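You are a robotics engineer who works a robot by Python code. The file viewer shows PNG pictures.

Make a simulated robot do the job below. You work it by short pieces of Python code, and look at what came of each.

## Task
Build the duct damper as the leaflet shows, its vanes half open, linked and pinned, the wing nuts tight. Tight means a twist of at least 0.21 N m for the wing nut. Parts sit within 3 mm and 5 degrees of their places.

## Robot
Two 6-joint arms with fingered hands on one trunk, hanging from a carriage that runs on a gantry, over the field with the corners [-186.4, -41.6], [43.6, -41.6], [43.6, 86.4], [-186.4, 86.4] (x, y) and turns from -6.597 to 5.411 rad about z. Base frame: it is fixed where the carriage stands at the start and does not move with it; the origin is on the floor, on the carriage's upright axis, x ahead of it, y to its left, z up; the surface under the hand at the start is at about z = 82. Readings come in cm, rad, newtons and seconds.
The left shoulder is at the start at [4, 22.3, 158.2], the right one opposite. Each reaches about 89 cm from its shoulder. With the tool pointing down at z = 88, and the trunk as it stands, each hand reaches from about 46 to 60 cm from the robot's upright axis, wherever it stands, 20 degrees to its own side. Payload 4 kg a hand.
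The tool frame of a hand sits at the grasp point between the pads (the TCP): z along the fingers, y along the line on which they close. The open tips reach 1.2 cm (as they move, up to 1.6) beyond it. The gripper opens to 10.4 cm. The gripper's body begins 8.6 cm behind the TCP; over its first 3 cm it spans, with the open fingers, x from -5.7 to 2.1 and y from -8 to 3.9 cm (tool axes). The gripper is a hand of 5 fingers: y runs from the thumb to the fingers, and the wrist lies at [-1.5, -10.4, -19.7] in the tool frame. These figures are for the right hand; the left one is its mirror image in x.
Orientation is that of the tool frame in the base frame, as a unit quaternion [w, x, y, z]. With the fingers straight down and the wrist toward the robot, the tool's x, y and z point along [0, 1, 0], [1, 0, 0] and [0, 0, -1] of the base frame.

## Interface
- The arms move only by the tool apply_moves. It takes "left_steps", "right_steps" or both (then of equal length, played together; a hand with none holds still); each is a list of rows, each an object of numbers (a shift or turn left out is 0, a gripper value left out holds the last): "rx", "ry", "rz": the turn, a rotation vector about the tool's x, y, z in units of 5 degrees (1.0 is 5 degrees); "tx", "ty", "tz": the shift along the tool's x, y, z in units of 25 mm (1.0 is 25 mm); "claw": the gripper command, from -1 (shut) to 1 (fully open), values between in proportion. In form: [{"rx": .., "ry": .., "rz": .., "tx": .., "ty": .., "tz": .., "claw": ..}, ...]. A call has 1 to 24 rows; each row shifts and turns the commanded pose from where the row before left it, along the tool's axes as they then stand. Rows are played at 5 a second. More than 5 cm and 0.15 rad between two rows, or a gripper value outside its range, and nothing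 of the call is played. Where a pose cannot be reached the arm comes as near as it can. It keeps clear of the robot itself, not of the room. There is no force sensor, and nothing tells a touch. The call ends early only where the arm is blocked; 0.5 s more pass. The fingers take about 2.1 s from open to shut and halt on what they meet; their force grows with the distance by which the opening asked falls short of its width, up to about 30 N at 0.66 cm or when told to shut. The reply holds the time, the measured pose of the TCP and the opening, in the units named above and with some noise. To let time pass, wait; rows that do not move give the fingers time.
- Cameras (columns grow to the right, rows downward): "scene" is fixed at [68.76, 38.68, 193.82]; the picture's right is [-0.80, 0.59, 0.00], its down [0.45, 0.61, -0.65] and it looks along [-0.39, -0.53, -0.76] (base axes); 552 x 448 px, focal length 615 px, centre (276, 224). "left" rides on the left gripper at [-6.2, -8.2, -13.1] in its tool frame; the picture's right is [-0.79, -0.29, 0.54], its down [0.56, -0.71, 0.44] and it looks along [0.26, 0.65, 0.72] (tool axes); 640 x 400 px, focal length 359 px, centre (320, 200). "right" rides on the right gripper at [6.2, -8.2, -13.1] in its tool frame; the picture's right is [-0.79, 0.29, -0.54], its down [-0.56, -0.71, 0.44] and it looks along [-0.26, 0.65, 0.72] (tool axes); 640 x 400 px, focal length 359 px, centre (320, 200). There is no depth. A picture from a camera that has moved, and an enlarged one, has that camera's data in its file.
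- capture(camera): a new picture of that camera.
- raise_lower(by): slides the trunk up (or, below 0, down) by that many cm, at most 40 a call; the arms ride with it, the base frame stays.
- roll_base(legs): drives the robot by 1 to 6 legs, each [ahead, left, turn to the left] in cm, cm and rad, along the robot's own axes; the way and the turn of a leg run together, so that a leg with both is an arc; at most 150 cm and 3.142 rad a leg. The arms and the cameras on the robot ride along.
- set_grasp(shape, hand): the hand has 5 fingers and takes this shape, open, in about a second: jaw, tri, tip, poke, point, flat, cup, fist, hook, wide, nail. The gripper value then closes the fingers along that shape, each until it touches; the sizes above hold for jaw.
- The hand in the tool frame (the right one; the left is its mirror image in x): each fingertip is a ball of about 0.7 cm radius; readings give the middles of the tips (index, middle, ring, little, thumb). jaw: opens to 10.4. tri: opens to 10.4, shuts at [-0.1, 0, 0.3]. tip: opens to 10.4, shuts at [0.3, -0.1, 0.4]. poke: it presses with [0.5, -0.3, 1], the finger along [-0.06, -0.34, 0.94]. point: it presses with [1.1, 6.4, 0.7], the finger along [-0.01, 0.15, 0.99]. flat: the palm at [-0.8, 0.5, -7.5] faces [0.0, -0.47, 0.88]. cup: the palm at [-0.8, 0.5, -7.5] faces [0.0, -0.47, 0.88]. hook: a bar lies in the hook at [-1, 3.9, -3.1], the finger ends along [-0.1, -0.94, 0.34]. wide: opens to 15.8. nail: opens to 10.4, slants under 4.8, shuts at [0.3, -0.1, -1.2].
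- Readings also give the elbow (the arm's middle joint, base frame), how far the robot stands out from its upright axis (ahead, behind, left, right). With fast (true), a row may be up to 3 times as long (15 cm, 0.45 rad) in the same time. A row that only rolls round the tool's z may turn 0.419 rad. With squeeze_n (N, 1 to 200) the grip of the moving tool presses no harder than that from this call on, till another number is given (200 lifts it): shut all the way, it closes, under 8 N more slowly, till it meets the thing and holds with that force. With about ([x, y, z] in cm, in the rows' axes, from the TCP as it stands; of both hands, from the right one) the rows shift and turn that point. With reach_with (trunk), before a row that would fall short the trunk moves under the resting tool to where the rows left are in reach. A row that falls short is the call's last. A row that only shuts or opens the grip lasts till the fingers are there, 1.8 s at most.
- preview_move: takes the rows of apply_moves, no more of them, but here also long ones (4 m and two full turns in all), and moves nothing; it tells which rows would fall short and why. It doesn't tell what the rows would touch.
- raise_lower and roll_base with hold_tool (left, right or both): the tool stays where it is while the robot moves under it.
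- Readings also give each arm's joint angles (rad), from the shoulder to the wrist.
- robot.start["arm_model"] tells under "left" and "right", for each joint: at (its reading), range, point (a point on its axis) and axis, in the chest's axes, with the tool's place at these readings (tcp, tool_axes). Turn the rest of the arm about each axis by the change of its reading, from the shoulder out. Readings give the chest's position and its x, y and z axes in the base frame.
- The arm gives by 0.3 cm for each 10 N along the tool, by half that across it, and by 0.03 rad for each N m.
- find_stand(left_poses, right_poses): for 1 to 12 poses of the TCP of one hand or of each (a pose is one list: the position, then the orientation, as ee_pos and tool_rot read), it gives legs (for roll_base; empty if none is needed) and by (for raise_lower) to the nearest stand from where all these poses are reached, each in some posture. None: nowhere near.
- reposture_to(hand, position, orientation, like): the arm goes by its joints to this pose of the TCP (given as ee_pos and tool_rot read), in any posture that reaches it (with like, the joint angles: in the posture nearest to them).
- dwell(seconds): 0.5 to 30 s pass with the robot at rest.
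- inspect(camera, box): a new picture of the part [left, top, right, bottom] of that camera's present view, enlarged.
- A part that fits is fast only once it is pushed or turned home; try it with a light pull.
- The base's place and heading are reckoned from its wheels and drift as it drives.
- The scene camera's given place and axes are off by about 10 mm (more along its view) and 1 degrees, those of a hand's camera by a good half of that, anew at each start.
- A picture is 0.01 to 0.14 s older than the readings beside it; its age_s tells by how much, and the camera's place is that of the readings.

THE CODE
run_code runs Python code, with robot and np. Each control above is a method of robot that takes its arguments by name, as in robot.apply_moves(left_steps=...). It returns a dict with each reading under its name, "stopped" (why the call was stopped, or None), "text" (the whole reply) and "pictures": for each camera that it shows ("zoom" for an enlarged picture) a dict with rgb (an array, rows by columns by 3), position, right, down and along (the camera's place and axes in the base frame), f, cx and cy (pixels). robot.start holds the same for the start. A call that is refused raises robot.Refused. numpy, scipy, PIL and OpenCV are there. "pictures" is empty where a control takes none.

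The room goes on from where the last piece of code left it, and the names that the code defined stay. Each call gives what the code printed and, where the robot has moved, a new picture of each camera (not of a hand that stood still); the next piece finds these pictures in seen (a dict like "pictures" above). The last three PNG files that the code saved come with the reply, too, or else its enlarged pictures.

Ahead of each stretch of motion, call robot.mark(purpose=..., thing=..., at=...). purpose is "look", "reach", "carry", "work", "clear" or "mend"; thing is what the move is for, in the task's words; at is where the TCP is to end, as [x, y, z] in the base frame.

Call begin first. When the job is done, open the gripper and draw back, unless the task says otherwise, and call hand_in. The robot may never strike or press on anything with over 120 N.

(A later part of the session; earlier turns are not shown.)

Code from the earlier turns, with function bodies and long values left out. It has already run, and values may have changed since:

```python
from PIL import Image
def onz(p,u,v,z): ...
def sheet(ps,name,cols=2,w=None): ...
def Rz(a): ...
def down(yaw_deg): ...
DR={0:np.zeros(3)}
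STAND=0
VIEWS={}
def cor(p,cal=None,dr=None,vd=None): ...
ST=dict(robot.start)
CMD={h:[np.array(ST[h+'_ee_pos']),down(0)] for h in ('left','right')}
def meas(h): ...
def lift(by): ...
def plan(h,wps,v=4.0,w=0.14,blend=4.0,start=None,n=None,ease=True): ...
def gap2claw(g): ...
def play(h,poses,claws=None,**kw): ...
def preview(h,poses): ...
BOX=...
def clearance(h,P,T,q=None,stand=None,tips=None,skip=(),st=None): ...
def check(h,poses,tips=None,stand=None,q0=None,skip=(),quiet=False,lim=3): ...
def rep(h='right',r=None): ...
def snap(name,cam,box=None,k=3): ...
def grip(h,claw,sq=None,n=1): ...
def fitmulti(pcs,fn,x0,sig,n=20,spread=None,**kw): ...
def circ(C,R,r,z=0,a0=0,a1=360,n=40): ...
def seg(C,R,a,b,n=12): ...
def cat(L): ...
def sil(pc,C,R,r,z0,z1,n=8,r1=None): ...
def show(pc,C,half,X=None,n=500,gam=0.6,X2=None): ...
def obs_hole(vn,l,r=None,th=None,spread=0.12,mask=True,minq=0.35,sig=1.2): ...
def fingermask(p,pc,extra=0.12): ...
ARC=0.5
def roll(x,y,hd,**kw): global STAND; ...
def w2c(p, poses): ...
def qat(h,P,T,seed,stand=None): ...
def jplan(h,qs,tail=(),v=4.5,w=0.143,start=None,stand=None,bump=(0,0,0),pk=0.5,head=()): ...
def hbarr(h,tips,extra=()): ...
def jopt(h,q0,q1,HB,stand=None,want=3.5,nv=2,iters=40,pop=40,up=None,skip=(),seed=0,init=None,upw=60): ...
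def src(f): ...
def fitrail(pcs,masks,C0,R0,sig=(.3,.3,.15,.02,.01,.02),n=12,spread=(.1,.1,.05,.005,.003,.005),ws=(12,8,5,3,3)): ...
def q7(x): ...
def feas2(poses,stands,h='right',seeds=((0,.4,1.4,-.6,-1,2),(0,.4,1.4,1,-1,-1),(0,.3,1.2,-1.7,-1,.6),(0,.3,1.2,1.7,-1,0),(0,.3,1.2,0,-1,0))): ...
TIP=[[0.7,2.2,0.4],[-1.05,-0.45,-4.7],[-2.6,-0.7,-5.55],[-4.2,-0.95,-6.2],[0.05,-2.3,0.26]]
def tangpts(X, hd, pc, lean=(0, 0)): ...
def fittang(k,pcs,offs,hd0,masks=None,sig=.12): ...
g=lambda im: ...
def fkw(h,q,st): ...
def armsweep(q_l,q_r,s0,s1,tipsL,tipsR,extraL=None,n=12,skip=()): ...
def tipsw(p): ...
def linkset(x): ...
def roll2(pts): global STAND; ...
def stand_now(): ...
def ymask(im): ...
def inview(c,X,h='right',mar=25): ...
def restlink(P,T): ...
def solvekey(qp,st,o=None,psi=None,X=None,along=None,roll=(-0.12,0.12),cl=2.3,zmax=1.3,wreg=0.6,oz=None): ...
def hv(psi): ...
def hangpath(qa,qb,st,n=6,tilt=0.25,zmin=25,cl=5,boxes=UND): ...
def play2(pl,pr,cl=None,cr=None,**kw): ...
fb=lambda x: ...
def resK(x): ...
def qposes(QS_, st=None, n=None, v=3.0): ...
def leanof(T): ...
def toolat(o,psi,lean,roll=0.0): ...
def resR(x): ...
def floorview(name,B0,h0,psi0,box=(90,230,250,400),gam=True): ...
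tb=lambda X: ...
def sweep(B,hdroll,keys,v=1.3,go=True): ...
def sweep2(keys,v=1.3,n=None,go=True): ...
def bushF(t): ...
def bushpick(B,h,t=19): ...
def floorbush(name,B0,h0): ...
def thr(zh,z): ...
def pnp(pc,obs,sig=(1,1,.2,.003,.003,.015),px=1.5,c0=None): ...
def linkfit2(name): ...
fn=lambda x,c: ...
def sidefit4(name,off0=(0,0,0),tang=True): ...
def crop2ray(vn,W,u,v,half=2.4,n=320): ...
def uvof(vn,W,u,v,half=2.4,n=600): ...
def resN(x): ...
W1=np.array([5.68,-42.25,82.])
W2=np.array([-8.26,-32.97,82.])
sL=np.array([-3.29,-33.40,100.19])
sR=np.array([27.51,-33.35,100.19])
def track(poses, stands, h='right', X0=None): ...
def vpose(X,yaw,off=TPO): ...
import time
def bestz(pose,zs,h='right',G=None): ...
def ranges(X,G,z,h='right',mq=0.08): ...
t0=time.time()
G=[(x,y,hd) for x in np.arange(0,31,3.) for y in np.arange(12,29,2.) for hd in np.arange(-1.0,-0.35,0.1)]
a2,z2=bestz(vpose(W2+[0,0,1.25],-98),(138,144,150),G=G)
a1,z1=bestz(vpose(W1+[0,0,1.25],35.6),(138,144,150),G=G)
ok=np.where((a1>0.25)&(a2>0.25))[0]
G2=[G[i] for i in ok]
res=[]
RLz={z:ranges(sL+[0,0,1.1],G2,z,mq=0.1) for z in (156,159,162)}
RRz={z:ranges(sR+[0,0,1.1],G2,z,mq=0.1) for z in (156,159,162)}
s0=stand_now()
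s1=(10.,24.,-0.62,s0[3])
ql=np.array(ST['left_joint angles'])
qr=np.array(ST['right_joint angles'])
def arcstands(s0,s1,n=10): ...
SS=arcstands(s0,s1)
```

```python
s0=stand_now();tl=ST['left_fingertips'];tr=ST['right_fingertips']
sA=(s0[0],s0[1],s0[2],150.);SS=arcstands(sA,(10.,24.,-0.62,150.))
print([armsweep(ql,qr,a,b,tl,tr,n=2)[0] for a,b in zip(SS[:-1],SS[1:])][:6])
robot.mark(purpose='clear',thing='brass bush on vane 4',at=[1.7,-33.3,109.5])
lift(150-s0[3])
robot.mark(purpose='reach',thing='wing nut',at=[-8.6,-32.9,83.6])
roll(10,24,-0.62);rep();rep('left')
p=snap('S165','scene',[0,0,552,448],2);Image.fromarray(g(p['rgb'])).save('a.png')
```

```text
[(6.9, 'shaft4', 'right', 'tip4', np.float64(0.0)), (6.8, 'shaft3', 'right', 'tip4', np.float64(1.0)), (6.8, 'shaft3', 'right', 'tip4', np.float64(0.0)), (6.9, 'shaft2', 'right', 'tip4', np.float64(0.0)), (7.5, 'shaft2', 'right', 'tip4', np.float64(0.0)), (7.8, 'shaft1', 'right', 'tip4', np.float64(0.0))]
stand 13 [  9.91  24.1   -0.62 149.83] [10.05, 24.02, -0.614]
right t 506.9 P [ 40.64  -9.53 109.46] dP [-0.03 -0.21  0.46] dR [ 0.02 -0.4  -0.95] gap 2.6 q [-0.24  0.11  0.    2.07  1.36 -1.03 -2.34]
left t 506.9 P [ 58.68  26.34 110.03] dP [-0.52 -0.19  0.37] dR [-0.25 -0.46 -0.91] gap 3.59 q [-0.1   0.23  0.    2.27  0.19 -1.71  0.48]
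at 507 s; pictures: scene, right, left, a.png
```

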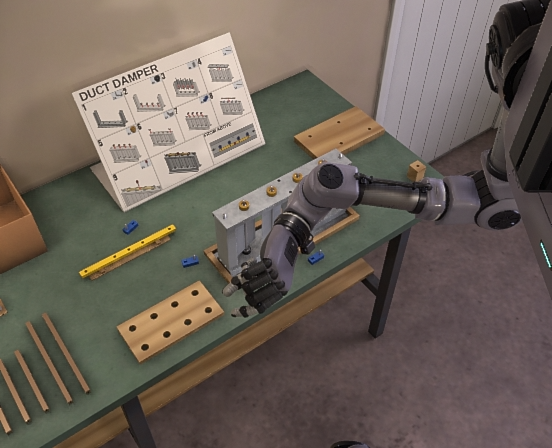

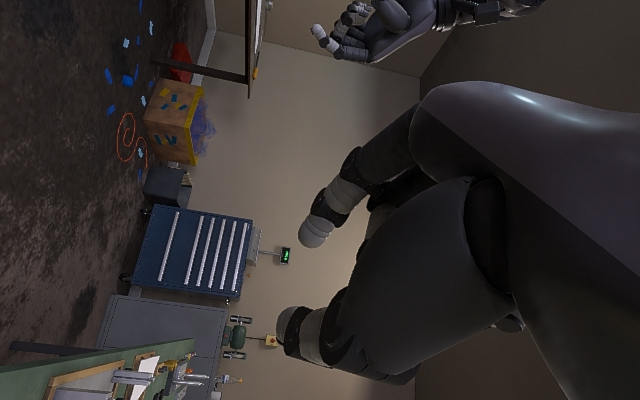

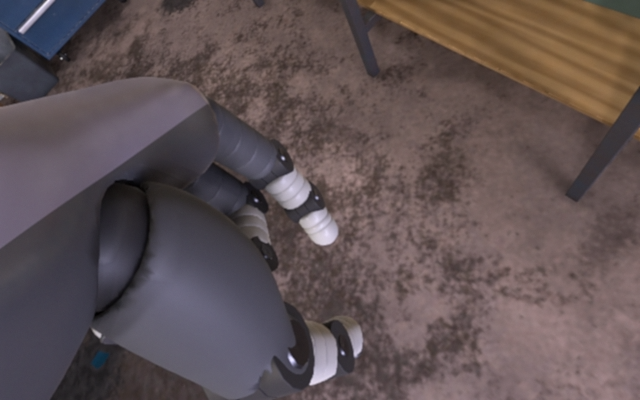

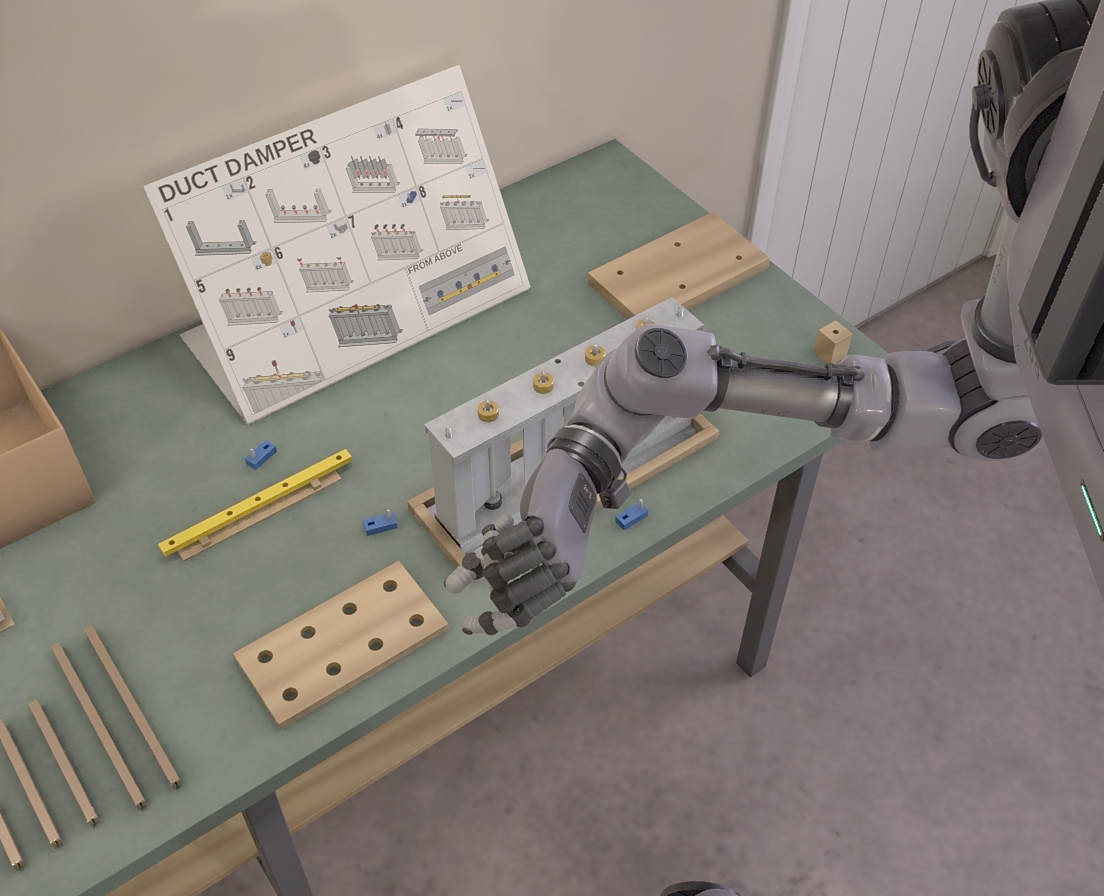

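```python
p=snap('S165l','scene',[70,30,270,215],6);Image.fromarray(g(p['rgb'])).save('a.png')
p=snap('S165c','scene',[70,200,340,290],6);Image.fromarray(g(p['rgb'])).save('b.png')
p=snap('S165t','scene',[205,140,360,230],6);Image.fromarray(g(p['rgb'])).save('c.png')
```

```text
at 507 s; pictures: a.png, b.png, c.png
```

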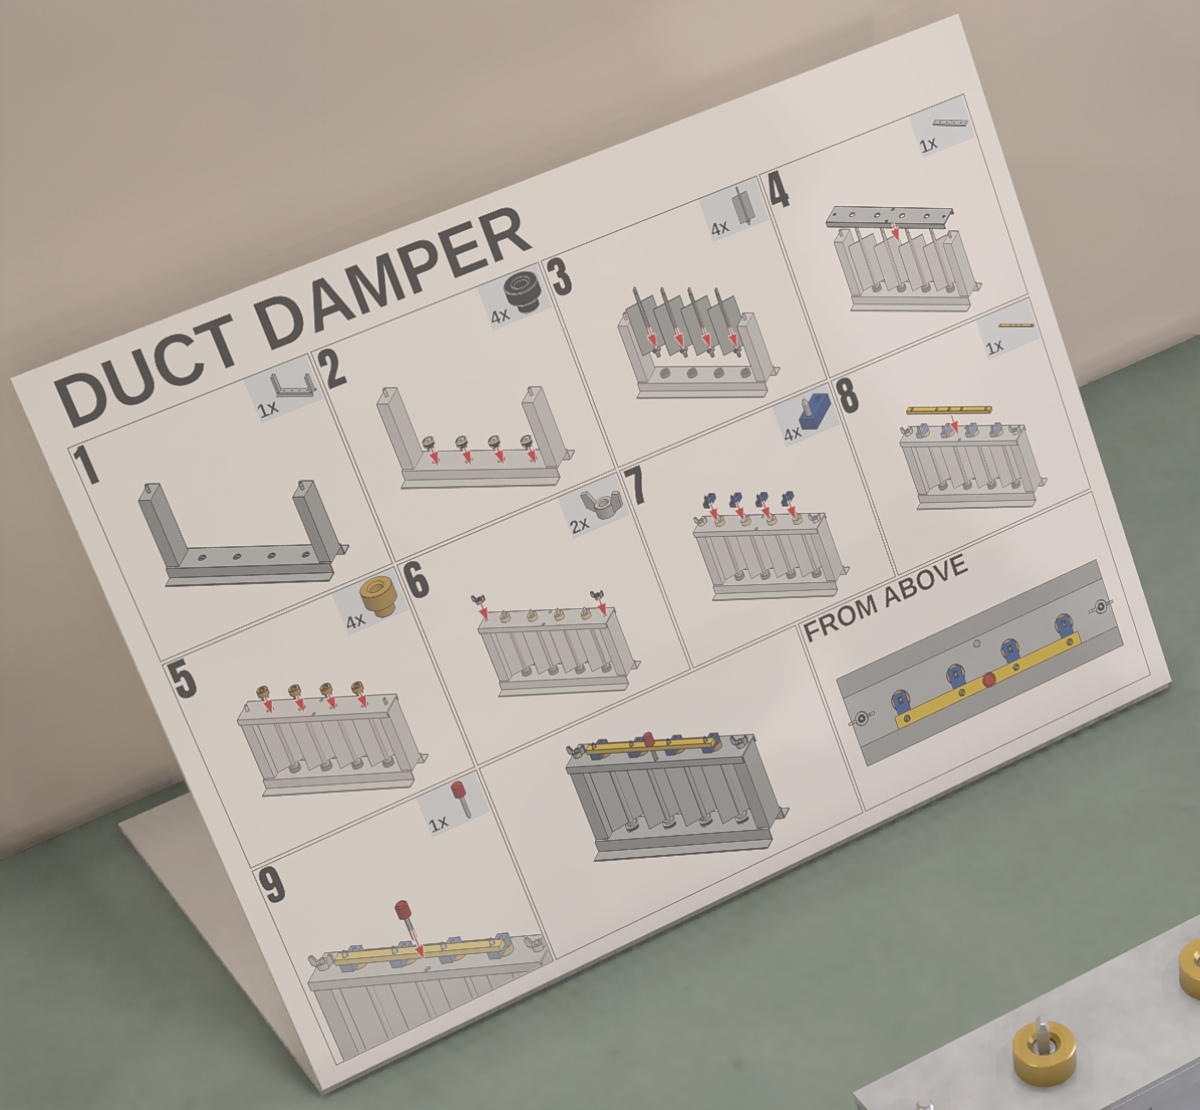

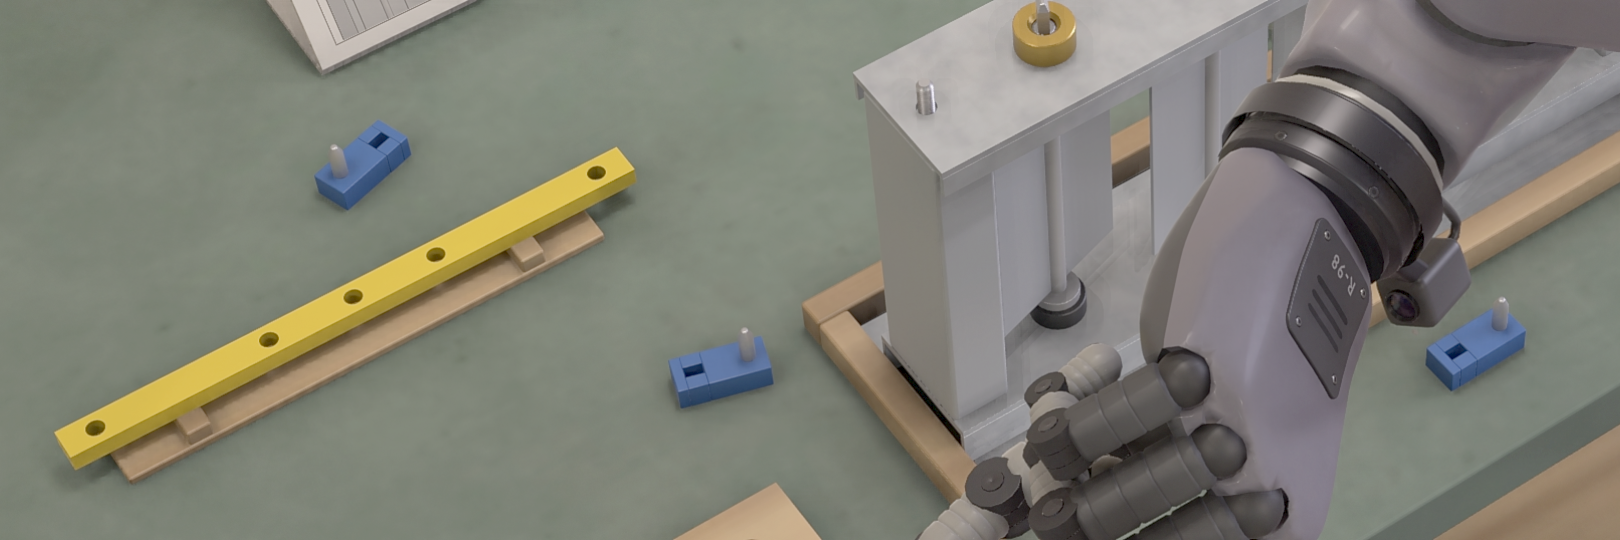

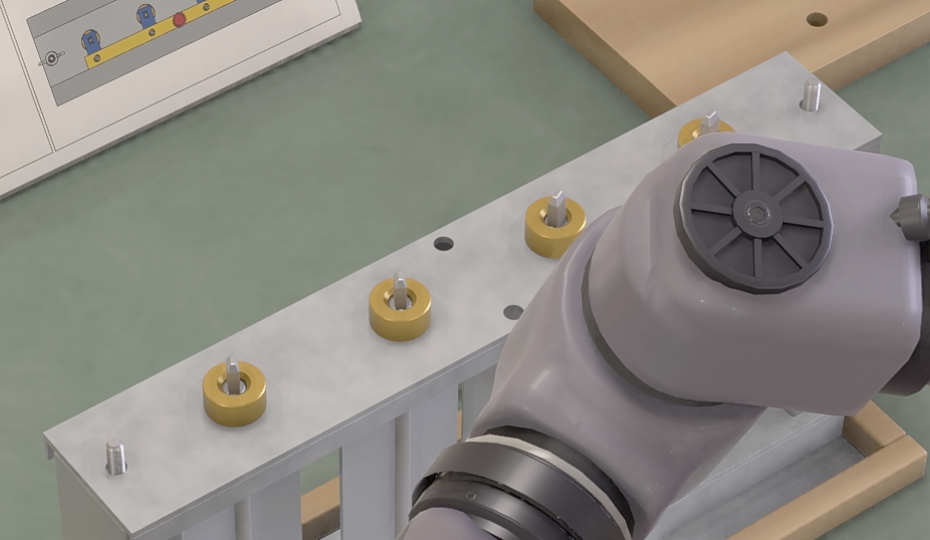

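```python
BOX['W1']=(W1-[1.5,1.5,0],W1+[1.5,1.5,1.8]);BOX['redpin']=([-16.2,-35.4,82],[-11.3,-30,83.6])
Pg,Tg=vpose(W2+[0,0,1.25],90.3-8.2-180);print(Pg)
Ph=Pg+[-0.6,0,4.0]
qr=np.array(ST['right_joint angles']);qh=qat('right',Ph,Tg,[-0.87,0.77,0,1.71,-0.24,-0.8,1.88]);print(qh,qat('right',Pg,Tg,qh),clearance('right',Pg,Tg,qh,stand_now(),TIP)[:5])
Pa=Pg+[-1.2,4.0,7.0];qa=qat('right',Pa,Tg,qh)
Q=jopt('right',qr,qa,hbarr('right',TIP),want=3.0)
ps=jplan('right',Q,tail=[(Ph,Tg)]);check('right',ps,TIP,lim=5);print(preview('right',ps)[:200])
print(np.array([p_[0] for p_ in ps])[::3])
```

```text
[ -8.63 -32.95  83.58]
[-0.73  0.63  0.    1.51 -0.31 -0.68  1.79] [-0.61  0.53  0.    1.33 -0.39 -0.59  1.75] [(0.5, 'table', 'tip0'), (1.6, 'nest', 'tip0'), (1.8, 'postL', 'palm'), (2.1, 'redpin', 'f3'), (2.1, 'toprail', 'palm')]
jopt cost 30.5 min slack -0.2 path [[41.0, -9.0, 109.0], [36.0, -13.0, 108.0], [30.0, -16.0, 105.0], [19.0, -16.0, 99.0], [8.0, -15.0, 94.0], [-1.0, -15.0, 91.0], [-6.0, -21.0, 90.0]]
rows 25 ikerr 0.00 maxdq 0.23 qend [-0.73  0.63  0.    1.51 -0.31 -0.68  1.79] min|q6| 0.57 margin 0.20(j1) [(2.3, 'toprail', 'palm', 24), (2.4, 'postL', 'palm', 24), (3.3, 'studL', 'palm', 24), (3.7, 'redpin', 'tip0', 24), (3.9, 'nest', 'tip0', 24)]
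every row is in reach
right fingertips at the last pose, as now bent (base frame): [[-9.2, -34.6, 87.3], [-10.5, -31.8, 92.5], [-12.1, -31.3, 93.3], [-13.6, -30.9, 93.9], [-9.2, -30.1, 87.5]]
[[ 39.93 -10.1  108.64]
 [ 34.96 -13.98 106.97]
 [ 28.4  -16.1  103.92]
 [ 20.74 -16.34  99.78]
 [ 12.51 -15.41  96.02]
 [  4.31 -14.45  93.02]
 [ -2.78 -16.71  90.62]
 [ -8.28 -25.1   90.03]
 [ -9.23 -32.95  87.58]]
at 507 s; pictures: scene
```

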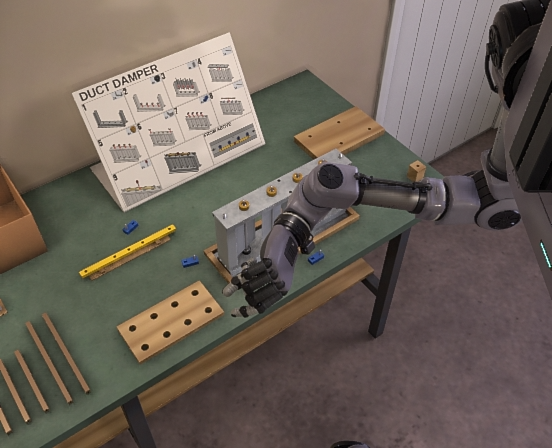

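```python
Ph=Pg+[-1.0,0.3,4.0]
ps=jplan('right',Q,tail=[(Ph,Tg)]);check('right',ps,TIP,lim=5)
play('right',ps,[None]*8+[gap2claw(4.2)]*(len(ps)-8),squeeze_n=6);rep();print(ST['right_fingertips'])
p=snap('R166','right',[0,0,640,400],3);Image.fromarray(g(p['rgb'])).save('a.png')
```

```text
rows 25 ikerr 0.00 maxdq 0.23 qend [-0.75  0.63  0.    1.51 -0.32 -0.67  1.81] min|q6| 0.57 margin 0.20(j1) [(2.6, 'postL', 'f0', 21), (2.7, 'toprail', 'palm', 24), (3.4, 'redpin', 'tip0', 24), (3.7, 'studL', 'palm', 24), (4.2, 'nest', 'tip0', 24)]
right t 512.8 P [-10.   -32.06  87.85] dP [-0.37  0.59  0.27] dR [ 0.09  0.08 -0.7 ] gap 3.66 q [-0.78  0.63  0.    1.54 -0.33 -0.69  1.84]
[[0.84, 2.66, 0.43], [-0.95, -0.45, -4.69], [-2.59, -0.7, -5.67], [-4.18, -0.9, -6.22], [-0.04, -2.96, 0.34]]
at 513 s; pictures: scene, right, a.png
```

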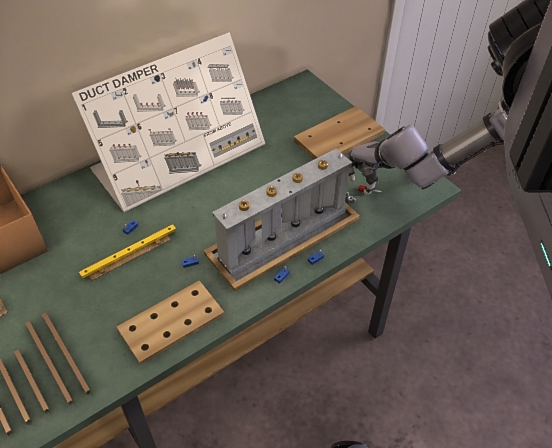

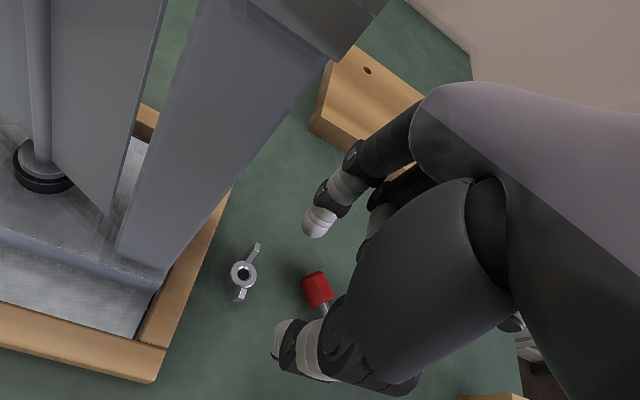

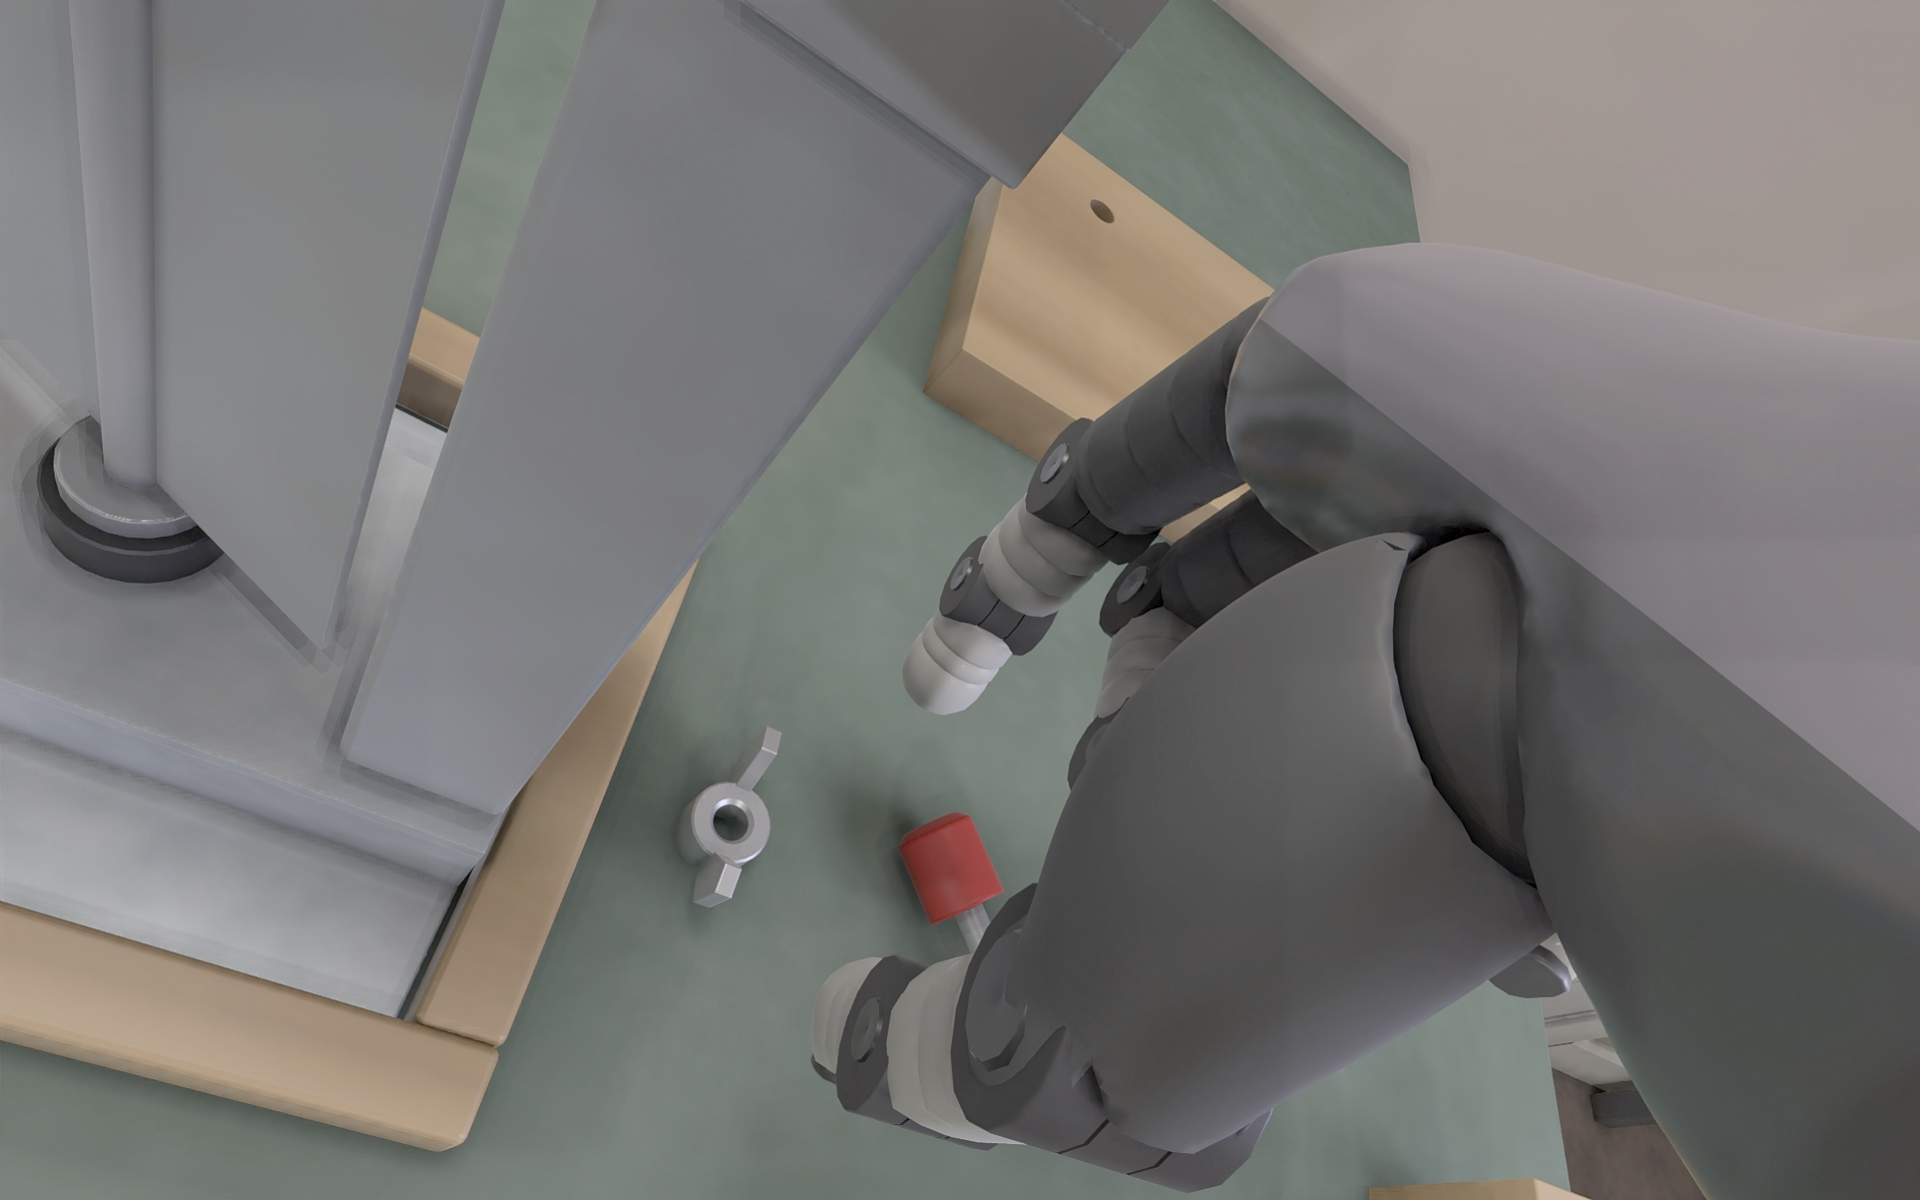

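```python
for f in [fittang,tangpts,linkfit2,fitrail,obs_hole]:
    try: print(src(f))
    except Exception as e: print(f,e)
o=circ(np.zeros(3),np.eye(3),1,0,0,90,3);print(o)
print(seg(np.zeros(3),np.eye(3),[0,0,0],[1,0,0],3))
```

```text
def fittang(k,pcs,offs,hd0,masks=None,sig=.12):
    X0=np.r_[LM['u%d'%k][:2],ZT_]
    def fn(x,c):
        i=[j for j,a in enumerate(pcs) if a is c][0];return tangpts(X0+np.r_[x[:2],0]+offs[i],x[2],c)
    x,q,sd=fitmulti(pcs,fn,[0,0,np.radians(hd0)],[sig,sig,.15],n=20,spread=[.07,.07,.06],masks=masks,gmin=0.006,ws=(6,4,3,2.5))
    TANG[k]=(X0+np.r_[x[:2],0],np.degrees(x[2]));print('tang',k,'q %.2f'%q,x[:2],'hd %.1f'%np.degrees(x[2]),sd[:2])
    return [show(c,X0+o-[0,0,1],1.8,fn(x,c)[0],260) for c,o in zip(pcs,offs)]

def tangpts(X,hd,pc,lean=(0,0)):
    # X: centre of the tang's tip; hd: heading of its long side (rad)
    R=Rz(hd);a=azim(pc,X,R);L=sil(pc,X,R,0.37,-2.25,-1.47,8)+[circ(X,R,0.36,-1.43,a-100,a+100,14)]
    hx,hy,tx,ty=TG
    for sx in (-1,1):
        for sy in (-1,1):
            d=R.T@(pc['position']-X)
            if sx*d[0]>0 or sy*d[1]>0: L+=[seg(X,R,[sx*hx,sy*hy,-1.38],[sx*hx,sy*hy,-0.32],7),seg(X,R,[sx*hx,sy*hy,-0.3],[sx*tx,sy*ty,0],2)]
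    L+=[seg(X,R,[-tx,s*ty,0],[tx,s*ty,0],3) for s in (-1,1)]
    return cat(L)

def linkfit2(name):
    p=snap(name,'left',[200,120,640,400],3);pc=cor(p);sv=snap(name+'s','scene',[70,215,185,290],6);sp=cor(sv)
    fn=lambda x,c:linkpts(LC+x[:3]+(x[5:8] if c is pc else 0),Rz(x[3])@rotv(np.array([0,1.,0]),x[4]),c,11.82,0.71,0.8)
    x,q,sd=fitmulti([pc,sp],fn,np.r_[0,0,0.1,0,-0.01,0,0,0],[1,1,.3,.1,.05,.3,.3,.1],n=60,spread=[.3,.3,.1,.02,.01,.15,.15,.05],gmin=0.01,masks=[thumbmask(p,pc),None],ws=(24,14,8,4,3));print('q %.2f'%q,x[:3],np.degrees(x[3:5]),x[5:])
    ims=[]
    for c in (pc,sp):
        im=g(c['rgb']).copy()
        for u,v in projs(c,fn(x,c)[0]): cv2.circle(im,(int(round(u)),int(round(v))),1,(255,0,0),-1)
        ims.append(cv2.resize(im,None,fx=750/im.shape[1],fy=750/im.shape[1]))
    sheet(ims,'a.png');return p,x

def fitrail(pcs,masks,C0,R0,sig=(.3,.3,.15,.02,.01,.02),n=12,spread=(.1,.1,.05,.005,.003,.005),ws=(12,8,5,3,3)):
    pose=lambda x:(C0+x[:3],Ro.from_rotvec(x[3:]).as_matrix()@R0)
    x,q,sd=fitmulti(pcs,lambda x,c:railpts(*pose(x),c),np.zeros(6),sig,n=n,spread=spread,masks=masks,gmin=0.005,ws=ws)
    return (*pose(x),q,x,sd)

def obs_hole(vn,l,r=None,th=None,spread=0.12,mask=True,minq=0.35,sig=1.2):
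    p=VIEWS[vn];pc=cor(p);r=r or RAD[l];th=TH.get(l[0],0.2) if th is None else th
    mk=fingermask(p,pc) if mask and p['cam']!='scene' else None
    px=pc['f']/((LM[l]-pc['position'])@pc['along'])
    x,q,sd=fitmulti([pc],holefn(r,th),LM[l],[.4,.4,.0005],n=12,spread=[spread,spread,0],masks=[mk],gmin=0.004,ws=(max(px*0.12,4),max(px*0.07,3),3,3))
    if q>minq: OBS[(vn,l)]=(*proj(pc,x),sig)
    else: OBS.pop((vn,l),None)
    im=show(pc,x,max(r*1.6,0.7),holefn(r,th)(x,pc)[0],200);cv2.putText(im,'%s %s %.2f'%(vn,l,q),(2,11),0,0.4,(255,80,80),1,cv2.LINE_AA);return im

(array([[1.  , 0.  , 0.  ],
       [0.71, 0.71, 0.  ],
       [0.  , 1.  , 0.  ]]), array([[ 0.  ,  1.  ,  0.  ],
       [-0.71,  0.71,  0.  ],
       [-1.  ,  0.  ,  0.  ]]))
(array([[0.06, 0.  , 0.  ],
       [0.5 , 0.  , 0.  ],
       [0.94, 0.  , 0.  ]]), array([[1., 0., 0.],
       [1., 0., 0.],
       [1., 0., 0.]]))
at 513 s; pictures: none, as the robot has not moved
```

```python
WN=dict(r=0.75,h=0.91,t=0.15,ro=1.57,zo=0.66,zt=1.76,ri=1.10,r0=0.72,zl=0.2,rc=0.42)
def nut_in(X,m=0.025,w=None):
    w=w or WN;r=np.hypot(X[...,0],X[...,1]);z=X[...,2];s=np.abs(X[...,0])
    hub=(r<w['r']-m)&(r>0.36)&(z>m)&(z<w['h']-m)
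    lo=w['zl']+(s-w['r'])*(w['zo']-w['zl'])/(w['ro']-w['r']);hi=np.minimum(w['zt'],w['h']+(s-w['r0'])*(w['zt']-w['h'])/(w['ri']-w['r0']))
    return hub|((np.abs(X[...,1])<w['t']-m)&(s>0.7)&(s<w['ro']-m)&(z>lo+m)&(z<hi-2*m))
def nutpts(C,R,pc,w=None,vis=True):
    w=w or WN;L=[circ(C,R,w['r']-.02,w['h'],0,352,36),circ(C,R,w['rc'],w['h'],0,345,24),circ(C,R,w['r']-.02,0.02,0,352,36)]+sil(pc,C,R,w['r'],0.05,w['h']-.05,6)
    for sx in (-1,1):
        pol=[(w['r'],w['zl']),(w['ro'],w['zo']),(w['ro'],w['zt']),(w['ri'],w['zt']),(w['r0'],w['h'])]
        for sy in (-1,1):
            for a,b_ in zip(pol[:-1],pol[1:]): L.append(seg(C,R,[sx*a[0],sy*w['t'],a[1]],[sx*b_[0],sy*w['t'],b_[1]],6))
        for a in pol[1:4]: L.append(seg(C,R,[sx*a[0],-w['t'],a[1]],[sx*a[0],w['t'],a[1]],3))
    return cat(L)
def nutvis(C,R,pc,w=None):
    X=(nutpts(C,R,pc,w)[0]-C)@R;d=R.T@(pc['position']-C)-X;d/=np.linalg.norm(d,axis=1,keepdims=True)
    return ~nut_in(X[:,None]+d[:,None]*np.arange(0.06,3.4,0.04)[None,:,None],w=w).any(1)
def nutfn(pose,x0,pcs,offs=None):
    V={id(c):nutvis(*pose(x0,c),c) for c in pcs}
    def fn(x,c):
        a,b_=nutpts(*pose(x,c),c);v=V[id(c)];return a[v],b_[v]
    return fn
def fitnut(pc,C0,hd0,mask=None,sig=(.5,.5,.15,.15),spread=(.15,.15,.04,.03),n=24,ws=(14,8,5,3,3)):
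    pose=lambda x,c:(C0+x[:3],Rz(np.radians(hd0)+x[3]));x=np.zeros(4)
    for it in range(2):
        fn=nutfn(pose,x,[pc])
        x,q,sd=fitmulti([pc],fn,x,sig,n=n if it==0 else 4,spread=np.array(spread)*(1 if it==0 else .15),masks=[mask],gmin=0.008,ws=ws if it==0 else (5,3,3))
    print('nut q %.2f'%q,C0+x[:3],'hd %.1f'%(hd0+np.degrees(x[3])),sd[:3].round(3))
    return C0+x[:3],hd0+np.degrees(x[3]),show(pc,C0+x[:3]+[0,0,.9],2.3,fn(x,pc)[0],450)
p=snap('R166z','right',[195,220,300,325],6);pc=cor(p)
print(onz(cor(VIEWS['R166']),730,822,82.91))
C0=onz(cor(VIEWS['R166']),730,822,82.91)-[0,0,.91]
C,hd,im=fitnut(pc,C0,90.3,ws=(24,14,8,4,3))
ims=[im]+[fitnut(cor(VIEWS[n]),W,h_)[2] for n,W,h_ in (('R53',W2,90.3),('R71',W1,43.8))]
sheet(ims,'a.png',3)
```

```text
[ -8.13 -33.07  82.91]
nut q 0.77 [ -8.17 -33.1   82.  ] hd 89.9 [0.01 0.02 0.05]
nut q 0.65 [ -8.2  -32.95  81.95] hd 89.4 [0.04 0.02 0.04]
nut q 0.63 [  5.6  -42.11  81.88] hd 44.3 [0.01 0.06 0.06]
at 513 s; pictures: a.png
```

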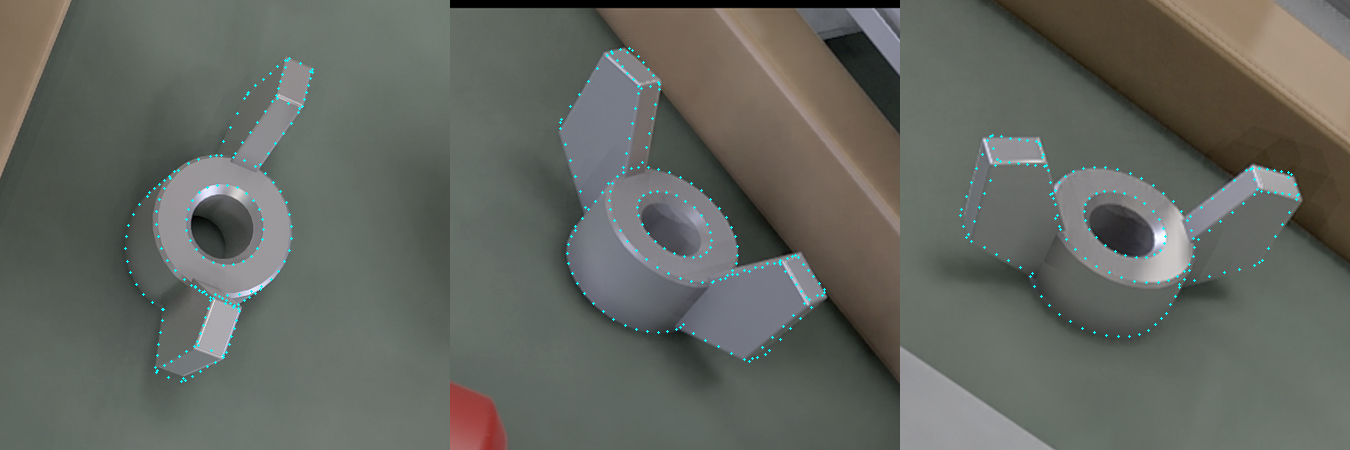

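```python
WN['rl']=1.57
def nut_in(X,m=0.025,w=None):
    w=w or WN;r=np.hypot(X[...,0],X[...,1]);z=X[...,2];s=np.abs(X[...,0])
    hub=(r<w['r']-m)&(r>0.36)&(z>m)&(z<w['h']-m)
    lo=w['zl']+(s-w['r'])*(w['zo']-w['zl'])/(w['rl']-w['r']);hi=np.minimum(w['zt'],w['h']+(s-w['r0'])*(w['zt']-w['h'])/(w['ri']-w['r0']))
    so=w['rl']+(z-w['zo'])*(w['ro']-w['rl'])/(w['zt']-w['zo'])
    return hub|((np.abs(X[...,1])<w['t']-m)&(s>0.7)&(s<so-m)&(z>lo+m)&(z<hi-2*m))
def nutpts(C,R,pc,w=None,vis=True):
    w=w or WN;L=[circ(C,R,w['r']-.02,w['h'],0,352,36),circ(C,R,w['rc'],w['h'],0,345,24),circ(C,R,w['r']-.02,0.02,0,352,36)]+sil(pc,C,R,w['r'],0.05,w['h']-.05,6)
    for sx in (-1,1):
        pol=[(w['r'],w['zl']),(w['rl'],w['zo']),(w['ro'],w['zt']),(w['ri'],w['zt']),(w['r0'],w['h'])]
        for sy in (-1,1):
            for a,b_ in zip(pol[:-1],pol[1:]): L.append(seg(C,R,[sx*a[0],sy*w['t'],a[1]],[sx*b_[0],sy*w['t'],b_[1]],6))
        for a in pol[1:4]: L.append(seg(C,R,[sx*a[0],-w['t'],a[1]],[sx*a[0],w['t'],a[1]],3))
    return cat(L)
vs=[('R166z',[-8.17,-33.1,82.],89.9),('R53',[-8.2,-32.95,81.95],89.4),('R71',[5.6,-42.11,81.88],44.3),('R69',W1,43.8),('R55',W2,90.3)]
pcs=[cor(VIEWS[v[0]]) for v in vs];keys=['t','ro','rl','zo','zt','ri','r0','zl','h','rc']
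for i in (3,4):
    C,hd,_=fitnut(pcs[i],np.array(vs[i][1]),vs[i][2]);vs[i]=(vs[i][0],C,hd)
V=[nutvis(np.array(v[1]),Rz(np.radians(v[2])),c) for v,c in zip(vs,pcs)]
def fn(x,c):
    i=[j for j,a in enumerate(pcs) if a is c][0];w=dict(WN);w.update({k:WN[k]+x[j] for j,k in enumerate(keys)});y=x[10+4*i:14+4*i]
    a,b_=nutpts(np.array(vs[i][1])+y[:3],Rz(np.radians(vs[i][2])+y[3]),c,w);return a[V[i]],b_[V[i]]
x,q,sd=fitmulti(pcs,fn,np.zeros(30),[.1]*10+[.2,.2,.08,.05]*5,n=6,spread=[.02]*10+[.01,.01,.01,.005]*5,gmin=0.008,ws=(6,4,3,2.5))
print(q,{k:round(WN[k]+x[j],3) for j,k in enumerate(keys)},x[10:].reshape(5,4))
sheet([show(c,np.array(v[1])+[0,0,.9],2.0,fn(x,c)[0],500) for c,v in zip(pcs,vs)],'a.png',3)
```

```text
nut q 0.80 [  5.74 -42.21  81.97] hd 44.0 [0.01 0.05 0.12]
nut q 0.82 [ -8.36 -32.96  81.95] hd 89.7 [0.03 0.07 0.1 ]
0.7993158494868872 {'t': np.float64(0.152), 'ro': np.float64(1.599), 'rl': np.float64(1.517), 'zo': np.float64(0.631), 'zt': np.float64(1.78), 'ri': np.float64(1.084), 'r0': np.float64(0.651), 'zl': np.float64(0.157), 'h': np.float64(0.915), 'rc': np.float64(0.417)} [[ 0.   -0.01 -0.02  0.  ]
 [ 0.01  0.   -0.01  0.01]
 [-0.01 -0.02  0.01 -0.02]
 [ 0.   -0.   -0.01  0.  ]
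 [-0.   -0.02  0.    0.  ]]
at 513 s; pictures: a.png
```

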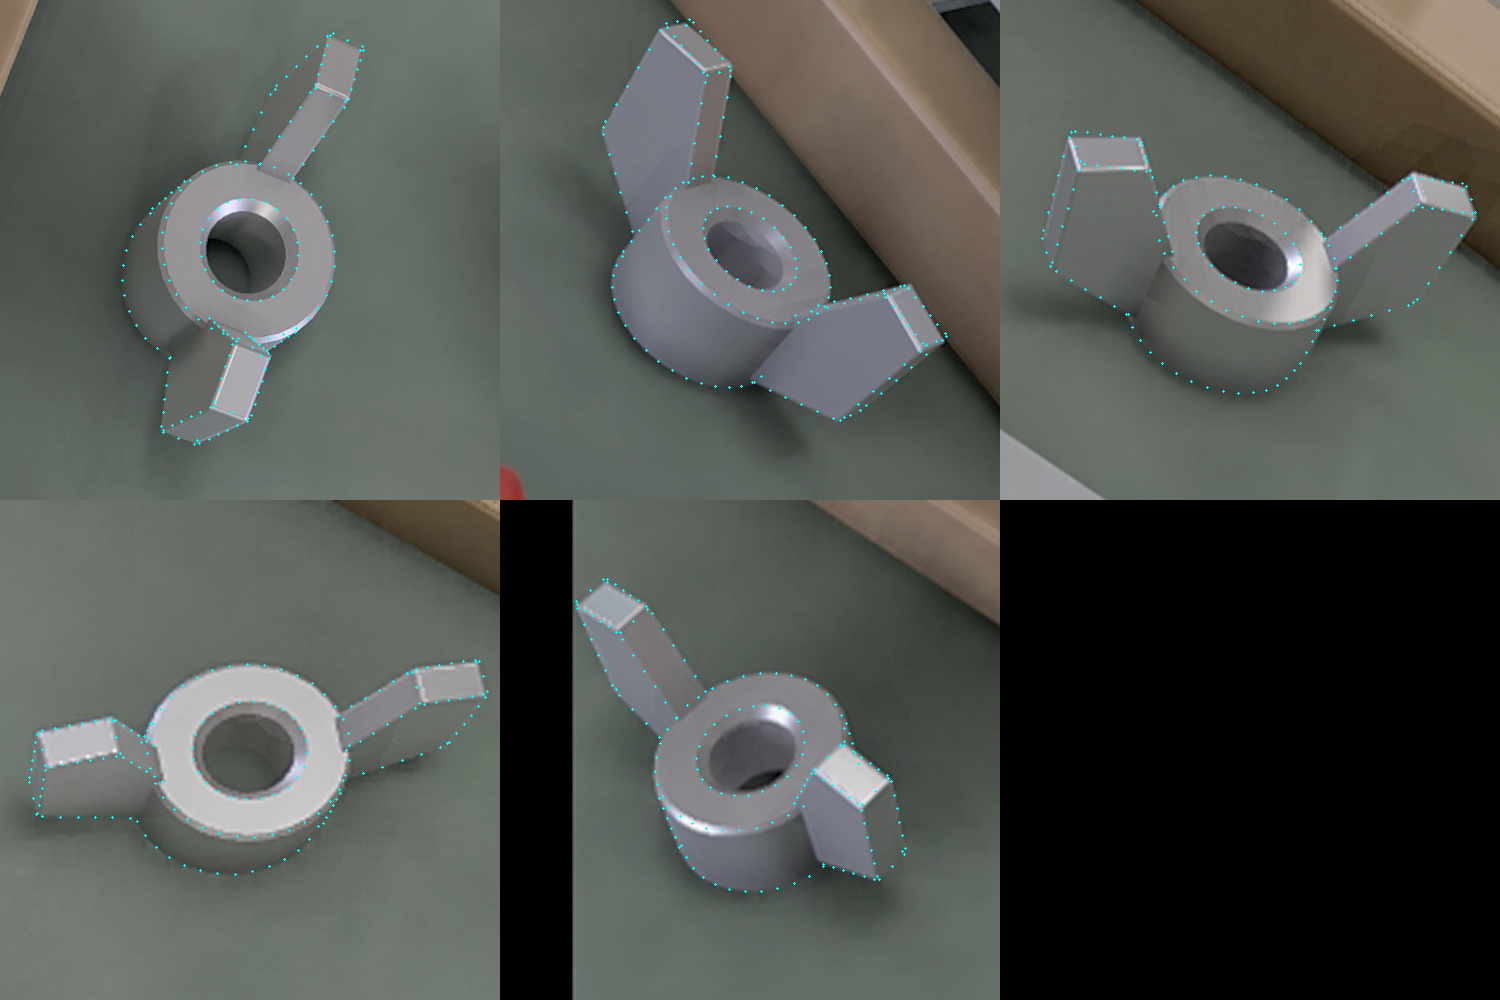

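```python
WN.update({k:round(float(WN[k]+x[j]),3) for j,k in enumerate(keys)})
TPN=np.array([0.39,-0.12,0.37]);SKN=9.3
C=np.array([-8.17,-33.11,82.0]);Pg,Tg=vpose(C+[0,0,1.25],89.9-SKN-180,TPN)
wp=w2c(VIEWS['R166z'],[(Pg+[-0.1,0,1.8],Tg),(Pg,Tg)])
ps=plan('right',wp,v=1.5);check('right',ps,ST['right_fingertips']);play('right',ps);rep()
def nutlook(name,C0,hd0,**kw):
    p=snap(name,'right',[215,195,375,375],4);pc=cor(p)
    C,hd,im=fitnut(pc,np.array(C0,float),hd0,mask=fingermask(p,pc),**kw)
    tw=tipsw(p)[[0,4]];print('tips in nut frame',((tw-C)@Rz(np.radians(hd))).round(2).tolist())
    return p,C,hd,im
p,C,hd,im=nutlook('R167',C,89.9,sig=(.3,.3,.05,.05));sheet([g(p['rgb']),im],'a.png')
```

```text
rows 5 ikerr 0.00 maxdq 0.06 qend [-0.58  0.52  0.    1.3  -0.38 -0.59  1.74] min|q6| 0.59 margin 0.43(j1) [(0.2, 'table', 'tip0', 4), (1.1, 'nest', 'tip4', 4), (1.4, 'postL', 'palm', 3), (1.4, 'toprail', 'palm', 2), (1.8, 'redpin', 'f3', 4)]
right t 514.2 P [ -8.64 -33.09  83.66] dP [-0.37  0.58  0.31] dR [-0.02 -0.28 -0.86] gap 3.66 q [-0.61  0.53  0.    1.33 -0.39 -0.6   1.78]
nut q 0.78 [ -8.16 -33.11  82.03] hd 90.1 [0.02 0.02 0.03]
tips in nut frame [[-2.82, 0.04, 1.21], [2.87, -0.04, 1.29]]
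at 514 s; pictures: scene, right, a.png
```

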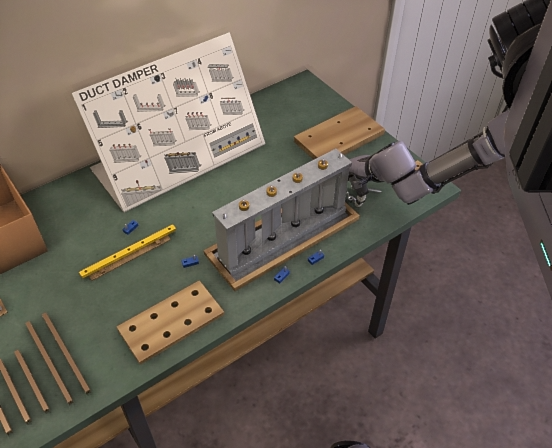

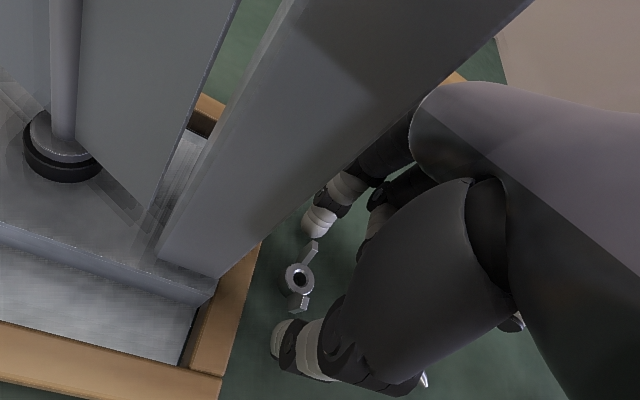

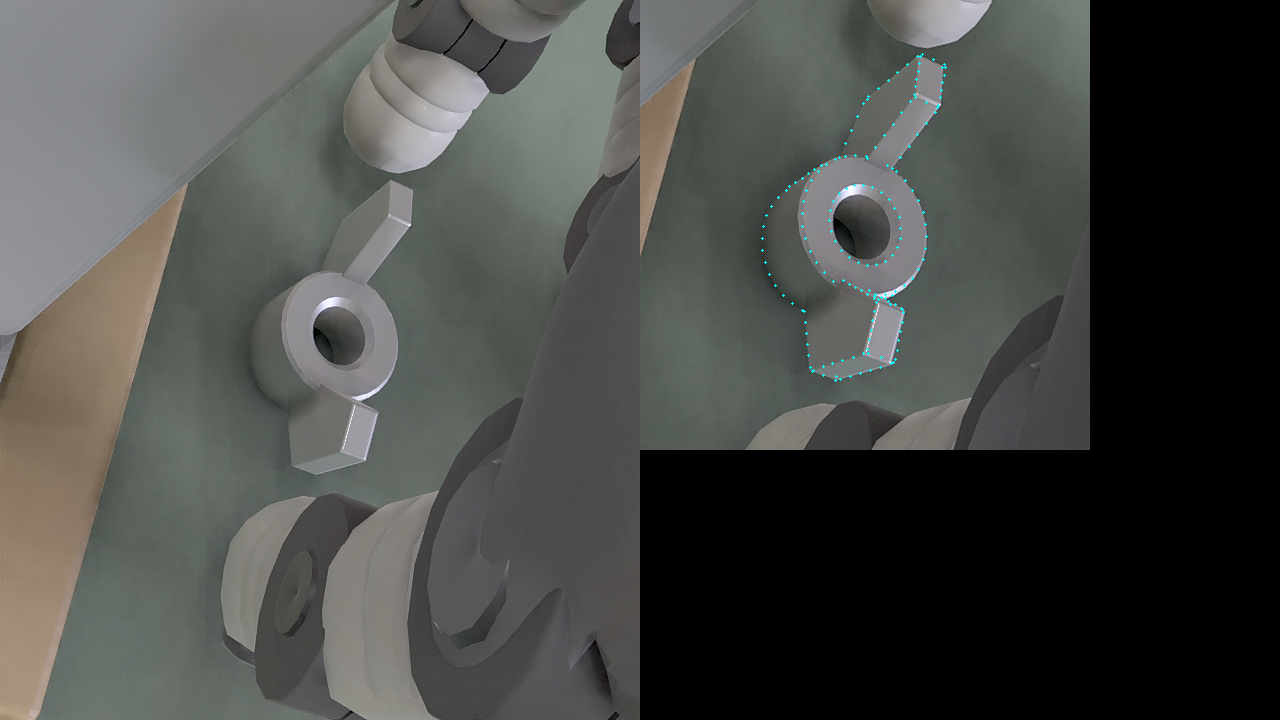

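```python
grip('right',-1,8,n=1);rep();print(ST['right_fingertips'])
p,C,hd,im=nutlook('R168',C,90.1,sig=(.3,.3,.05,.1));sheet([g(p['rgb']),im],'a.png')
```

```text
right t 515.5 P [ -8.63 -33.1   83.68] dP [-0.36  0.57  0.33] dR [-0.03 -0.28 -0.86] gap 2.53 q [-0.61  0.53  0.    1.33 -0.39 -0.6   1.78]
[[0.69, 1.9, 0.37], [-1.0, -0.31, -5.34], [-2.64, -0.65, -6.11], [-4.2, -0.86, -6.63], [-0.04, -2.13, 0.28]]
nut q 0.51 [ -8.3  -33.3   82.03] hd 93.7 [0.02 0.02 0.04]
tips in nut frame [[-1.88, 0.02, 1.29], [2.21, -0.2, 1.37]]
at 515 s; pictures: scene, right, a.png
```

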